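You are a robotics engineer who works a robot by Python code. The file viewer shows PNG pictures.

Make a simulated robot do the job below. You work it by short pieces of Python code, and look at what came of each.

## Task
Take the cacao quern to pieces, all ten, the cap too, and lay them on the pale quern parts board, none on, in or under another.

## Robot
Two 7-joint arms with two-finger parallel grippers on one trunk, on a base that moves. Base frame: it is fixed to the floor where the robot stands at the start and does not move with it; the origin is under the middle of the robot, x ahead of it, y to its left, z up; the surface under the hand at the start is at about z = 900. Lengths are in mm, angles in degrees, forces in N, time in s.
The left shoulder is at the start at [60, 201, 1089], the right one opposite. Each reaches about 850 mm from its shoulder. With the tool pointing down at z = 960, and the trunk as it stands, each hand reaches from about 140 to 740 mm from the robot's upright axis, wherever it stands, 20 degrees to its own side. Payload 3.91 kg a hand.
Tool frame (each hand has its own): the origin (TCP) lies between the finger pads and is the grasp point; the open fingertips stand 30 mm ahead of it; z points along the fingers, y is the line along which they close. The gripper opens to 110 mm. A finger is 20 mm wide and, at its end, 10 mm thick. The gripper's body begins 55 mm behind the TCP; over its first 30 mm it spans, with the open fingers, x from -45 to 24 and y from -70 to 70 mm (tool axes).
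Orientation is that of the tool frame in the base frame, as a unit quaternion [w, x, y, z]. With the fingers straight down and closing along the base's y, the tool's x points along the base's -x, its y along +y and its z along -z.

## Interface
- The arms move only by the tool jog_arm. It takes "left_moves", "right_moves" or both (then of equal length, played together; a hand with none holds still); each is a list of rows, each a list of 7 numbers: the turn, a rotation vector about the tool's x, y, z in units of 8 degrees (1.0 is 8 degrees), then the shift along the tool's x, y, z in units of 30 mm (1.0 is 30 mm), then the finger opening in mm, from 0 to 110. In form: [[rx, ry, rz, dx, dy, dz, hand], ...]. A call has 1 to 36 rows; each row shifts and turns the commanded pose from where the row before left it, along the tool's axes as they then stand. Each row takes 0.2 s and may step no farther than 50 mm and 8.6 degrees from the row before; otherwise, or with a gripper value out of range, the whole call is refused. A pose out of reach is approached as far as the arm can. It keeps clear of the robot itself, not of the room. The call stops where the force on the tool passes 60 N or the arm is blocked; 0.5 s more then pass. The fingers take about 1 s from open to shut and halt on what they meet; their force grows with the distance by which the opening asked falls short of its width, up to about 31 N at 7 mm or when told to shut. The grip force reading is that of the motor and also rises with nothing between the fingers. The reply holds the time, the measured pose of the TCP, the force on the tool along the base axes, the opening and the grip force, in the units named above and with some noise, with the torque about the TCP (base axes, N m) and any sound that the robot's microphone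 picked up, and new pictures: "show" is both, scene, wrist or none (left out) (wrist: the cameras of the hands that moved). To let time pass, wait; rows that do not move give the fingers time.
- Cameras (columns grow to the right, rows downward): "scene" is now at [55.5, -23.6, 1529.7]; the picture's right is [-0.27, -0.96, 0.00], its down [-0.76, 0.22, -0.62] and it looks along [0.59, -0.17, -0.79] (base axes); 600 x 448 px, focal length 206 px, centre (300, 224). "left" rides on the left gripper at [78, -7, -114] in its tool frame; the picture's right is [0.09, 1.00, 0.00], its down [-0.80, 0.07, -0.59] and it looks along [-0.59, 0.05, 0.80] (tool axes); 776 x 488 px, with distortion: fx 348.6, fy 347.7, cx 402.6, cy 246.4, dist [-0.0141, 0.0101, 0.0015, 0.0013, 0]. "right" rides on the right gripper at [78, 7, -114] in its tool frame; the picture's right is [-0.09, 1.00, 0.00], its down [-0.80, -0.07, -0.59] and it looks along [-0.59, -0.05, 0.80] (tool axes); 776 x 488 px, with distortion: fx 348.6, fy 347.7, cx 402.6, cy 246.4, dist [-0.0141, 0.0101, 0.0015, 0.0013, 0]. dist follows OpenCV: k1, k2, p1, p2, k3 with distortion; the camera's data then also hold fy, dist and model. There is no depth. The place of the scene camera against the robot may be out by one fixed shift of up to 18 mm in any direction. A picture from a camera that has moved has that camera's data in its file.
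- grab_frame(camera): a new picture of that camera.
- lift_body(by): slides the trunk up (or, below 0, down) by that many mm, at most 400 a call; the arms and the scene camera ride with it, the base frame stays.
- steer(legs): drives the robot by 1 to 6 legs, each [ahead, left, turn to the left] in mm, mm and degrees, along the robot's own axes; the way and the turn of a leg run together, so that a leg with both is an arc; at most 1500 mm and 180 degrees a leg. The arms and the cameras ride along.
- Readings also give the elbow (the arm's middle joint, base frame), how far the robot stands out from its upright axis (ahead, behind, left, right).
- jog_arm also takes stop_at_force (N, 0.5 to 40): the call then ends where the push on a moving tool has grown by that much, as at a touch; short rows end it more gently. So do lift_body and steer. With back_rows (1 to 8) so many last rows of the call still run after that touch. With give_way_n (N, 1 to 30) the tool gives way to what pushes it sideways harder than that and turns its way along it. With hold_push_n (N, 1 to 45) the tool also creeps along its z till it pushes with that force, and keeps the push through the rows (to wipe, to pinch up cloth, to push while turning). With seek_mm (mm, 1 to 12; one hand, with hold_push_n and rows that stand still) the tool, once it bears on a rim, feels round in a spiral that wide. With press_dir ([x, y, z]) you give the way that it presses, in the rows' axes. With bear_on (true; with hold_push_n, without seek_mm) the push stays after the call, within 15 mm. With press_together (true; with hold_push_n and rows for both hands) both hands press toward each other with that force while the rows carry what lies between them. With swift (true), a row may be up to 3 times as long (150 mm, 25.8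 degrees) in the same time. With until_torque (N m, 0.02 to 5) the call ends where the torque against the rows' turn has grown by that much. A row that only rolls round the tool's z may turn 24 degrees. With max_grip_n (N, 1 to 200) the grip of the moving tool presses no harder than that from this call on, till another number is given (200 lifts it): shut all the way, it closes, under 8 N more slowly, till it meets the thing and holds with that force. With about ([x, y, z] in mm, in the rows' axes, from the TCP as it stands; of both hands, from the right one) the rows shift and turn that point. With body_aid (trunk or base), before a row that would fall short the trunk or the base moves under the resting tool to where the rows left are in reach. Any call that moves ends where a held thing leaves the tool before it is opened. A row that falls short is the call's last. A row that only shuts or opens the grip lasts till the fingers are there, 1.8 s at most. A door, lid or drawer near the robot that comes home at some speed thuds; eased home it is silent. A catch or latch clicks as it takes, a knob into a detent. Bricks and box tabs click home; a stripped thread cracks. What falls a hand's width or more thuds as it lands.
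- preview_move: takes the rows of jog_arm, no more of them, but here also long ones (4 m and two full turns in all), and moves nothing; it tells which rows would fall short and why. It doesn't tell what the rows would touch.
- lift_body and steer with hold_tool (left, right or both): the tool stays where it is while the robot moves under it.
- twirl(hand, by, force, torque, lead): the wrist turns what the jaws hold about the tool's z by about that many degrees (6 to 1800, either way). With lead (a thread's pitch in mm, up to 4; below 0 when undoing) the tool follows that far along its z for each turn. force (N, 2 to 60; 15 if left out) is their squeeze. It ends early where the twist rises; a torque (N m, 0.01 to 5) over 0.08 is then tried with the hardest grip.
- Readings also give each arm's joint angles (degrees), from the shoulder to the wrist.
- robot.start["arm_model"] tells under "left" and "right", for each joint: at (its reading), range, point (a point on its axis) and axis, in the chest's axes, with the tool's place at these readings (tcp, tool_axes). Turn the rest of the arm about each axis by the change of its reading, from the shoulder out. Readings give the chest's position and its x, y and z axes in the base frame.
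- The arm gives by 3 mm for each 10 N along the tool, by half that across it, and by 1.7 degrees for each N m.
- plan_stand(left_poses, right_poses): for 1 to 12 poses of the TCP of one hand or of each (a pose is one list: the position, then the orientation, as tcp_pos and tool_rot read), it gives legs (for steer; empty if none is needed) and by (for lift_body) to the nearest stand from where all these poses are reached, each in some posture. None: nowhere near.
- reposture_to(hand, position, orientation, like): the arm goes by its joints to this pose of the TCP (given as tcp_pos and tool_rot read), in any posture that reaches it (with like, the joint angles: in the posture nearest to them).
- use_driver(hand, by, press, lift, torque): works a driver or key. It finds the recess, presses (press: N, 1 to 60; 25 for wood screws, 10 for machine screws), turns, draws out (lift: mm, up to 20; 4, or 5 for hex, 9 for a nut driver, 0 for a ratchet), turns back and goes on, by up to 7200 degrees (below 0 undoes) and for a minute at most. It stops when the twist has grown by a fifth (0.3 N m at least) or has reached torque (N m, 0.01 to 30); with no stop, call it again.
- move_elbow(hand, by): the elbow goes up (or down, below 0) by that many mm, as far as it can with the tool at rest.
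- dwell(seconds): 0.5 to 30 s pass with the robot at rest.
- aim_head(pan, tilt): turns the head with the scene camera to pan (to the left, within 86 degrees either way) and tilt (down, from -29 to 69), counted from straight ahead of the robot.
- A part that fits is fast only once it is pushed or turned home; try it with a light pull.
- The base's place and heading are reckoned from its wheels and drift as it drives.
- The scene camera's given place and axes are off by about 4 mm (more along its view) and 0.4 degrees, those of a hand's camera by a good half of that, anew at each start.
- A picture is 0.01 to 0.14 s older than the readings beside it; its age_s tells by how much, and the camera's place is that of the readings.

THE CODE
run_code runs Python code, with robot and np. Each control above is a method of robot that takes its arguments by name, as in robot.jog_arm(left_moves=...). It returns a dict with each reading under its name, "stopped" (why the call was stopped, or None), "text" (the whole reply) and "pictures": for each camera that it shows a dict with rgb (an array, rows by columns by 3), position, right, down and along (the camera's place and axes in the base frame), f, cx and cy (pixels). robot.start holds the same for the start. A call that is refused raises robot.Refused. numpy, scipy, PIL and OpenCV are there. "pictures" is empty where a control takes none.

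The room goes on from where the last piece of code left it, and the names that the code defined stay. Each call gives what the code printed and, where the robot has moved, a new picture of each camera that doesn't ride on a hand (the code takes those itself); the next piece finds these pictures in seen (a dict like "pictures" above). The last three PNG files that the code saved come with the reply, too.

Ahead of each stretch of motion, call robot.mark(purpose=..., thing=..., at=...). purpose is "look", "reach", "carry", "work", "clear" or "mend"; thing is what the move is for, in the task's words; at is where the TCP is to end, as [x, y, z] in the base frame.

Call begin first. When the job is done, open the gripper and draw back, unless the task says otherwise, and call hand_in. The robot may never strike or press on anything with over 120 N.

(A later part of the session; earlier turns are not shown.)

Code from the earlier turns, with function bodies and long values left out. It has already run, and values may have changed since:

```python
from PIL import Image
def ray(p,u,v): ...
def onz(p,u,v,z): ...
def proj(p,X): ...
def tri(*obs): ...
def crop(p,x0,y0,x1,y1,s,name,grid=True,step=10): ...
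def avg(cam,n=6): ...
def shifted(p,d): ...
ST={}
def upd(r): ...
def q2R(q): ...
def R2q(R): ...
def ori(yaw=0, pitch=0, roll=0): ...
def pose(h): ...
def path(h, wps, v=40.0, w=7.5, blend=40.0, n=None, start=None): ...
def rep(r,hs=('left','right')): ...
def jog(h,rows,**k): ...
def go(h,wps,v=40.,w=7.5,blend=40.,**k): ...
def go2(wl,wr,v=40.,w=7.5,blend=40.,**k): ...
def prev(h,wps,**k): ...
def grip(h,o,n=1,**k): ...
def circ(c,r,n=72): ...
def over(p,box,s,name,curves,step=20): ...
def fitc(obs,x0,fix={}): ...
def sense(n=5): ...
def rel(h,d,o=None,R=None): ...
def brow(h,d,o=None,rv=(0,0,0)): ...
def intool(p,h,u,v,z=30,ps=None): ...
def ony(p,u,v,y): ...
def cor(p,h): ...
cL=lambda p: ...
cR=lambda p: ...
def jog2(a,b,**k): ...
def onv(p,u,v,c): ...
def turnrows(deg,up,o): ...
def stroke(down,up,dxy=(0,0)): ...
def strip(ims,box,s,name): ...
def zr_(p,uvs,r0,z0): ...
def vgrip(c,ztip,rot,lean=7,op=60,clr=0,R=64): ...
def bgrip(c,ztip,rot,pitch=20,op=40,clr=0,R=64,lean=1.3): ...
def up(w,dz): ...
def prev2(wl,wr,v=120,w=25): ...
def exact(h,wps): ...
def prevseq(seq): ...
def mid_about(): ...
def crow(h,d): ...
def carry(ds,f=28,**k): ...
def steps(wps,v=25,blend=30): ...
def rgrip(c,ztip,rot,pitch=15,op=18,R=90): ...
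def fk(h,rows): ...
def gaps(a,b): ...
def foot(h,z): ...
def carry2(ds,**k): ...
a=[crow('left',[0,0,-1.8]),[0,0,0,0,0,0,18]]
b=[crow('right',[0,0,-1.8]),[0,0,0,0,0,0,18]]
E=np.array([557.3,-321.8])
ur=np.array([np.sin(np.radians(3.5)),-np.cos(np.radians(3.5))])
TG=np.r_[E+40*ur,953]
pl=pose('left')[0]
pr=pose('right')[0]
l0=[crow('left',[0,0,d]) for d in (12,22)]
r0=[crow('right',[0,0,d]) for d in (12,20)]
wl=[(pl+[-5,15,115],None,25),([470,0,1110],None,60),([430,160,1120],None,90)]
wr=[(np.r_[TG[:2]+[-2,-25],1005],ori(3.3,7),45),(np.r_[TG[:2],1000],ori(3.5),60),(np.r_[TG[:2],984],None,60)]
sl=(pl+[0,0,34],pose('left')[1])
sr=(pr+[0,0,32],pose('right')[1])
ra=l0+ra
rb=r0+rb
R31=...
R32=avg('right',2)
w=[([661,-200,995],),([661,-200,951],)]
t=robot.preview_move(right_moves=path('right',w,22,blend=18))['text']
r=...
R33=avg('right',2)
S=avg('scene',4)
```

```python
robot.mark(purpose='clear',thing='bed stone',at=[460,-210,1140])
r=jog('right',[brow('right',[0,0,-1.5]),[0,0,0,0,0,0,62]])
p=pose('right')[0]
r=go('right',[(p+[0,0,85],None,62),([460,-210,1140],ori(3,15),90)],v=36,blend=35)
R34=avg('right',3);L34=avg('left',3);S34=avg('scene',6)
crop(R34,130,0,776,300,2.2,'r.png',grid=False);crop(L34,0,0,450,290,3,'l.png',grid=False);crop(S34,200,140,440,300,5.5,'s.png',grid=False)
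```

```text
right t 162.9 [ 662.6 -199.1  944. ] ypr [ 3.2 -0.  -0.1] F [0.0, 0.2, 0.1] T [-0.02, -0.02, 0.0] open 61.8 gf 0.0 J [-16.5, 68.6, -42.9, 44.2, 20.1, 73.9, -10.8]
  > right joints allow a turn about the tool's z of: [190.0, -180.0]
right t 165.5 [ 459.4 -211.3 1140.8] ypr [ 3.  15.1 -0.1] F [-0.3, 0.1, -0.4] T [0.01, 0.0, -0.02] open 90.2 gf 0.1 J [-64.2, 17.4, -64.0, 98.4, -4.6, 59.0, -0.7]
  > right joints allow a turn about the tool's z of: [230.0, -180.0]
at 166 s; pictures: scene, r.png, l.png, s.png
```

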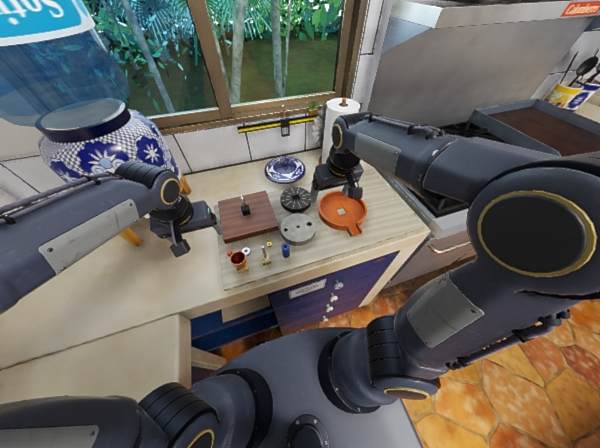

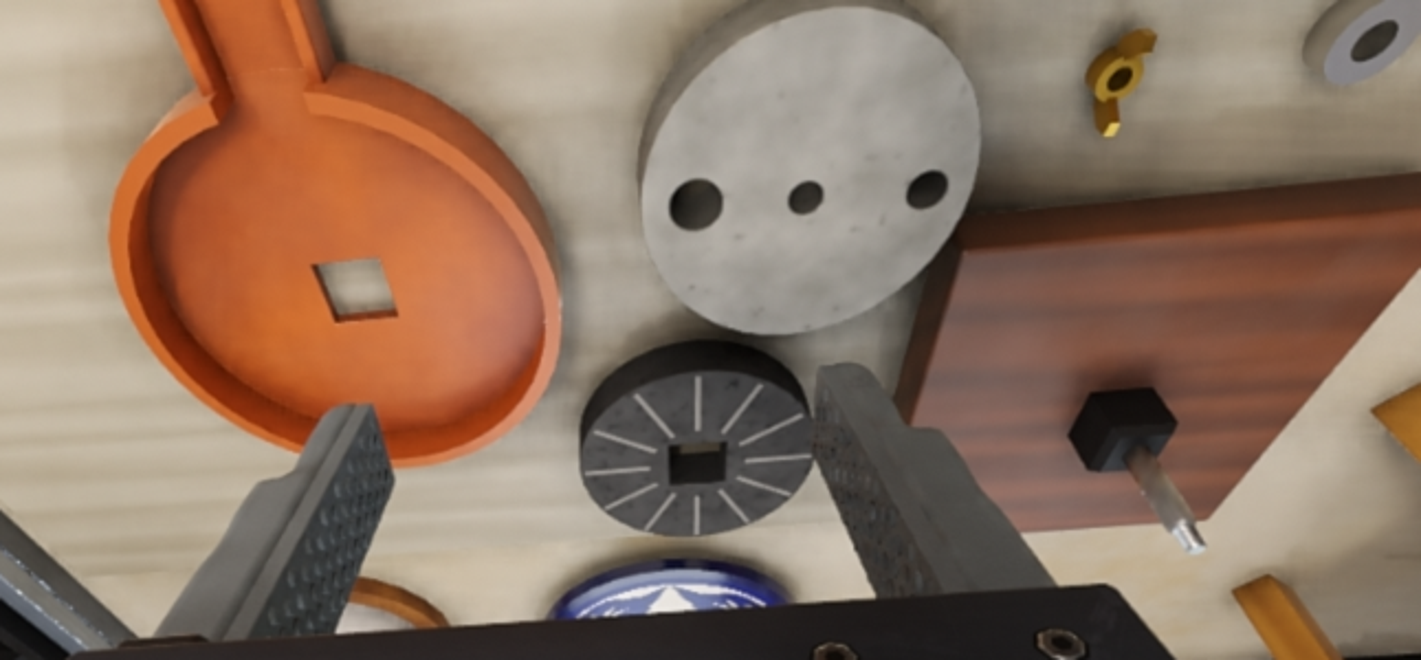

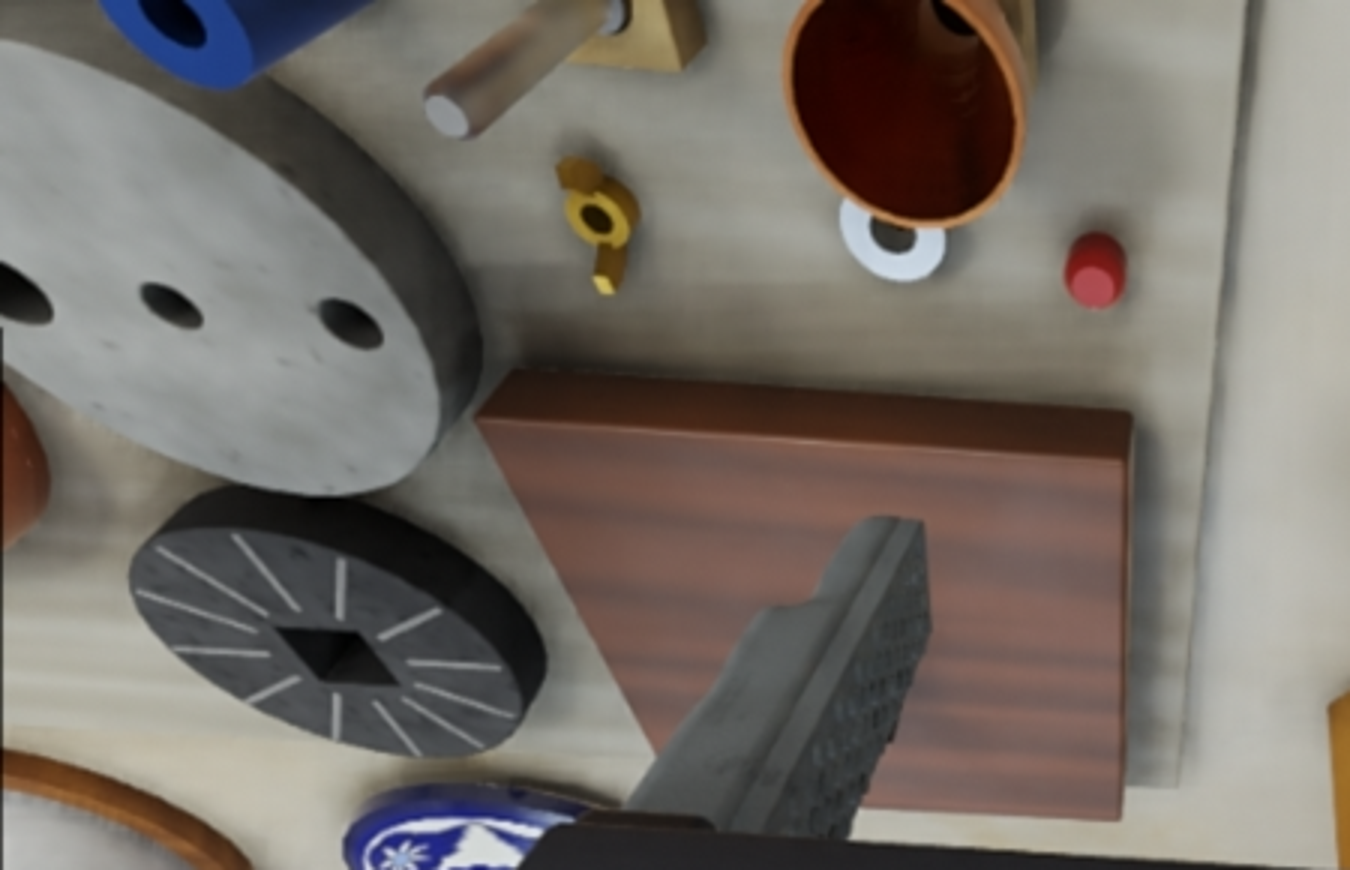

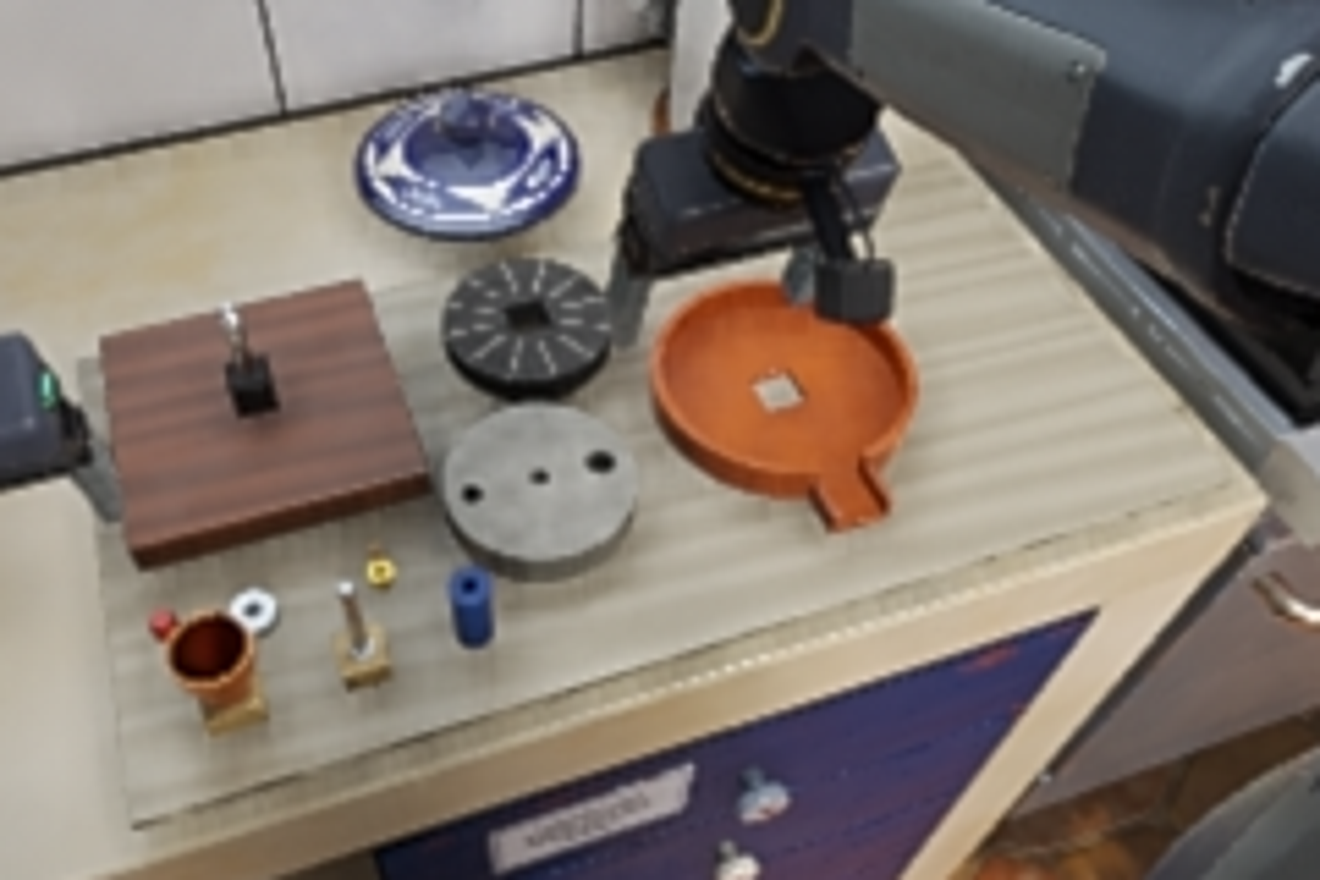

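Request:
hand_in()

```text
Handed in.
```

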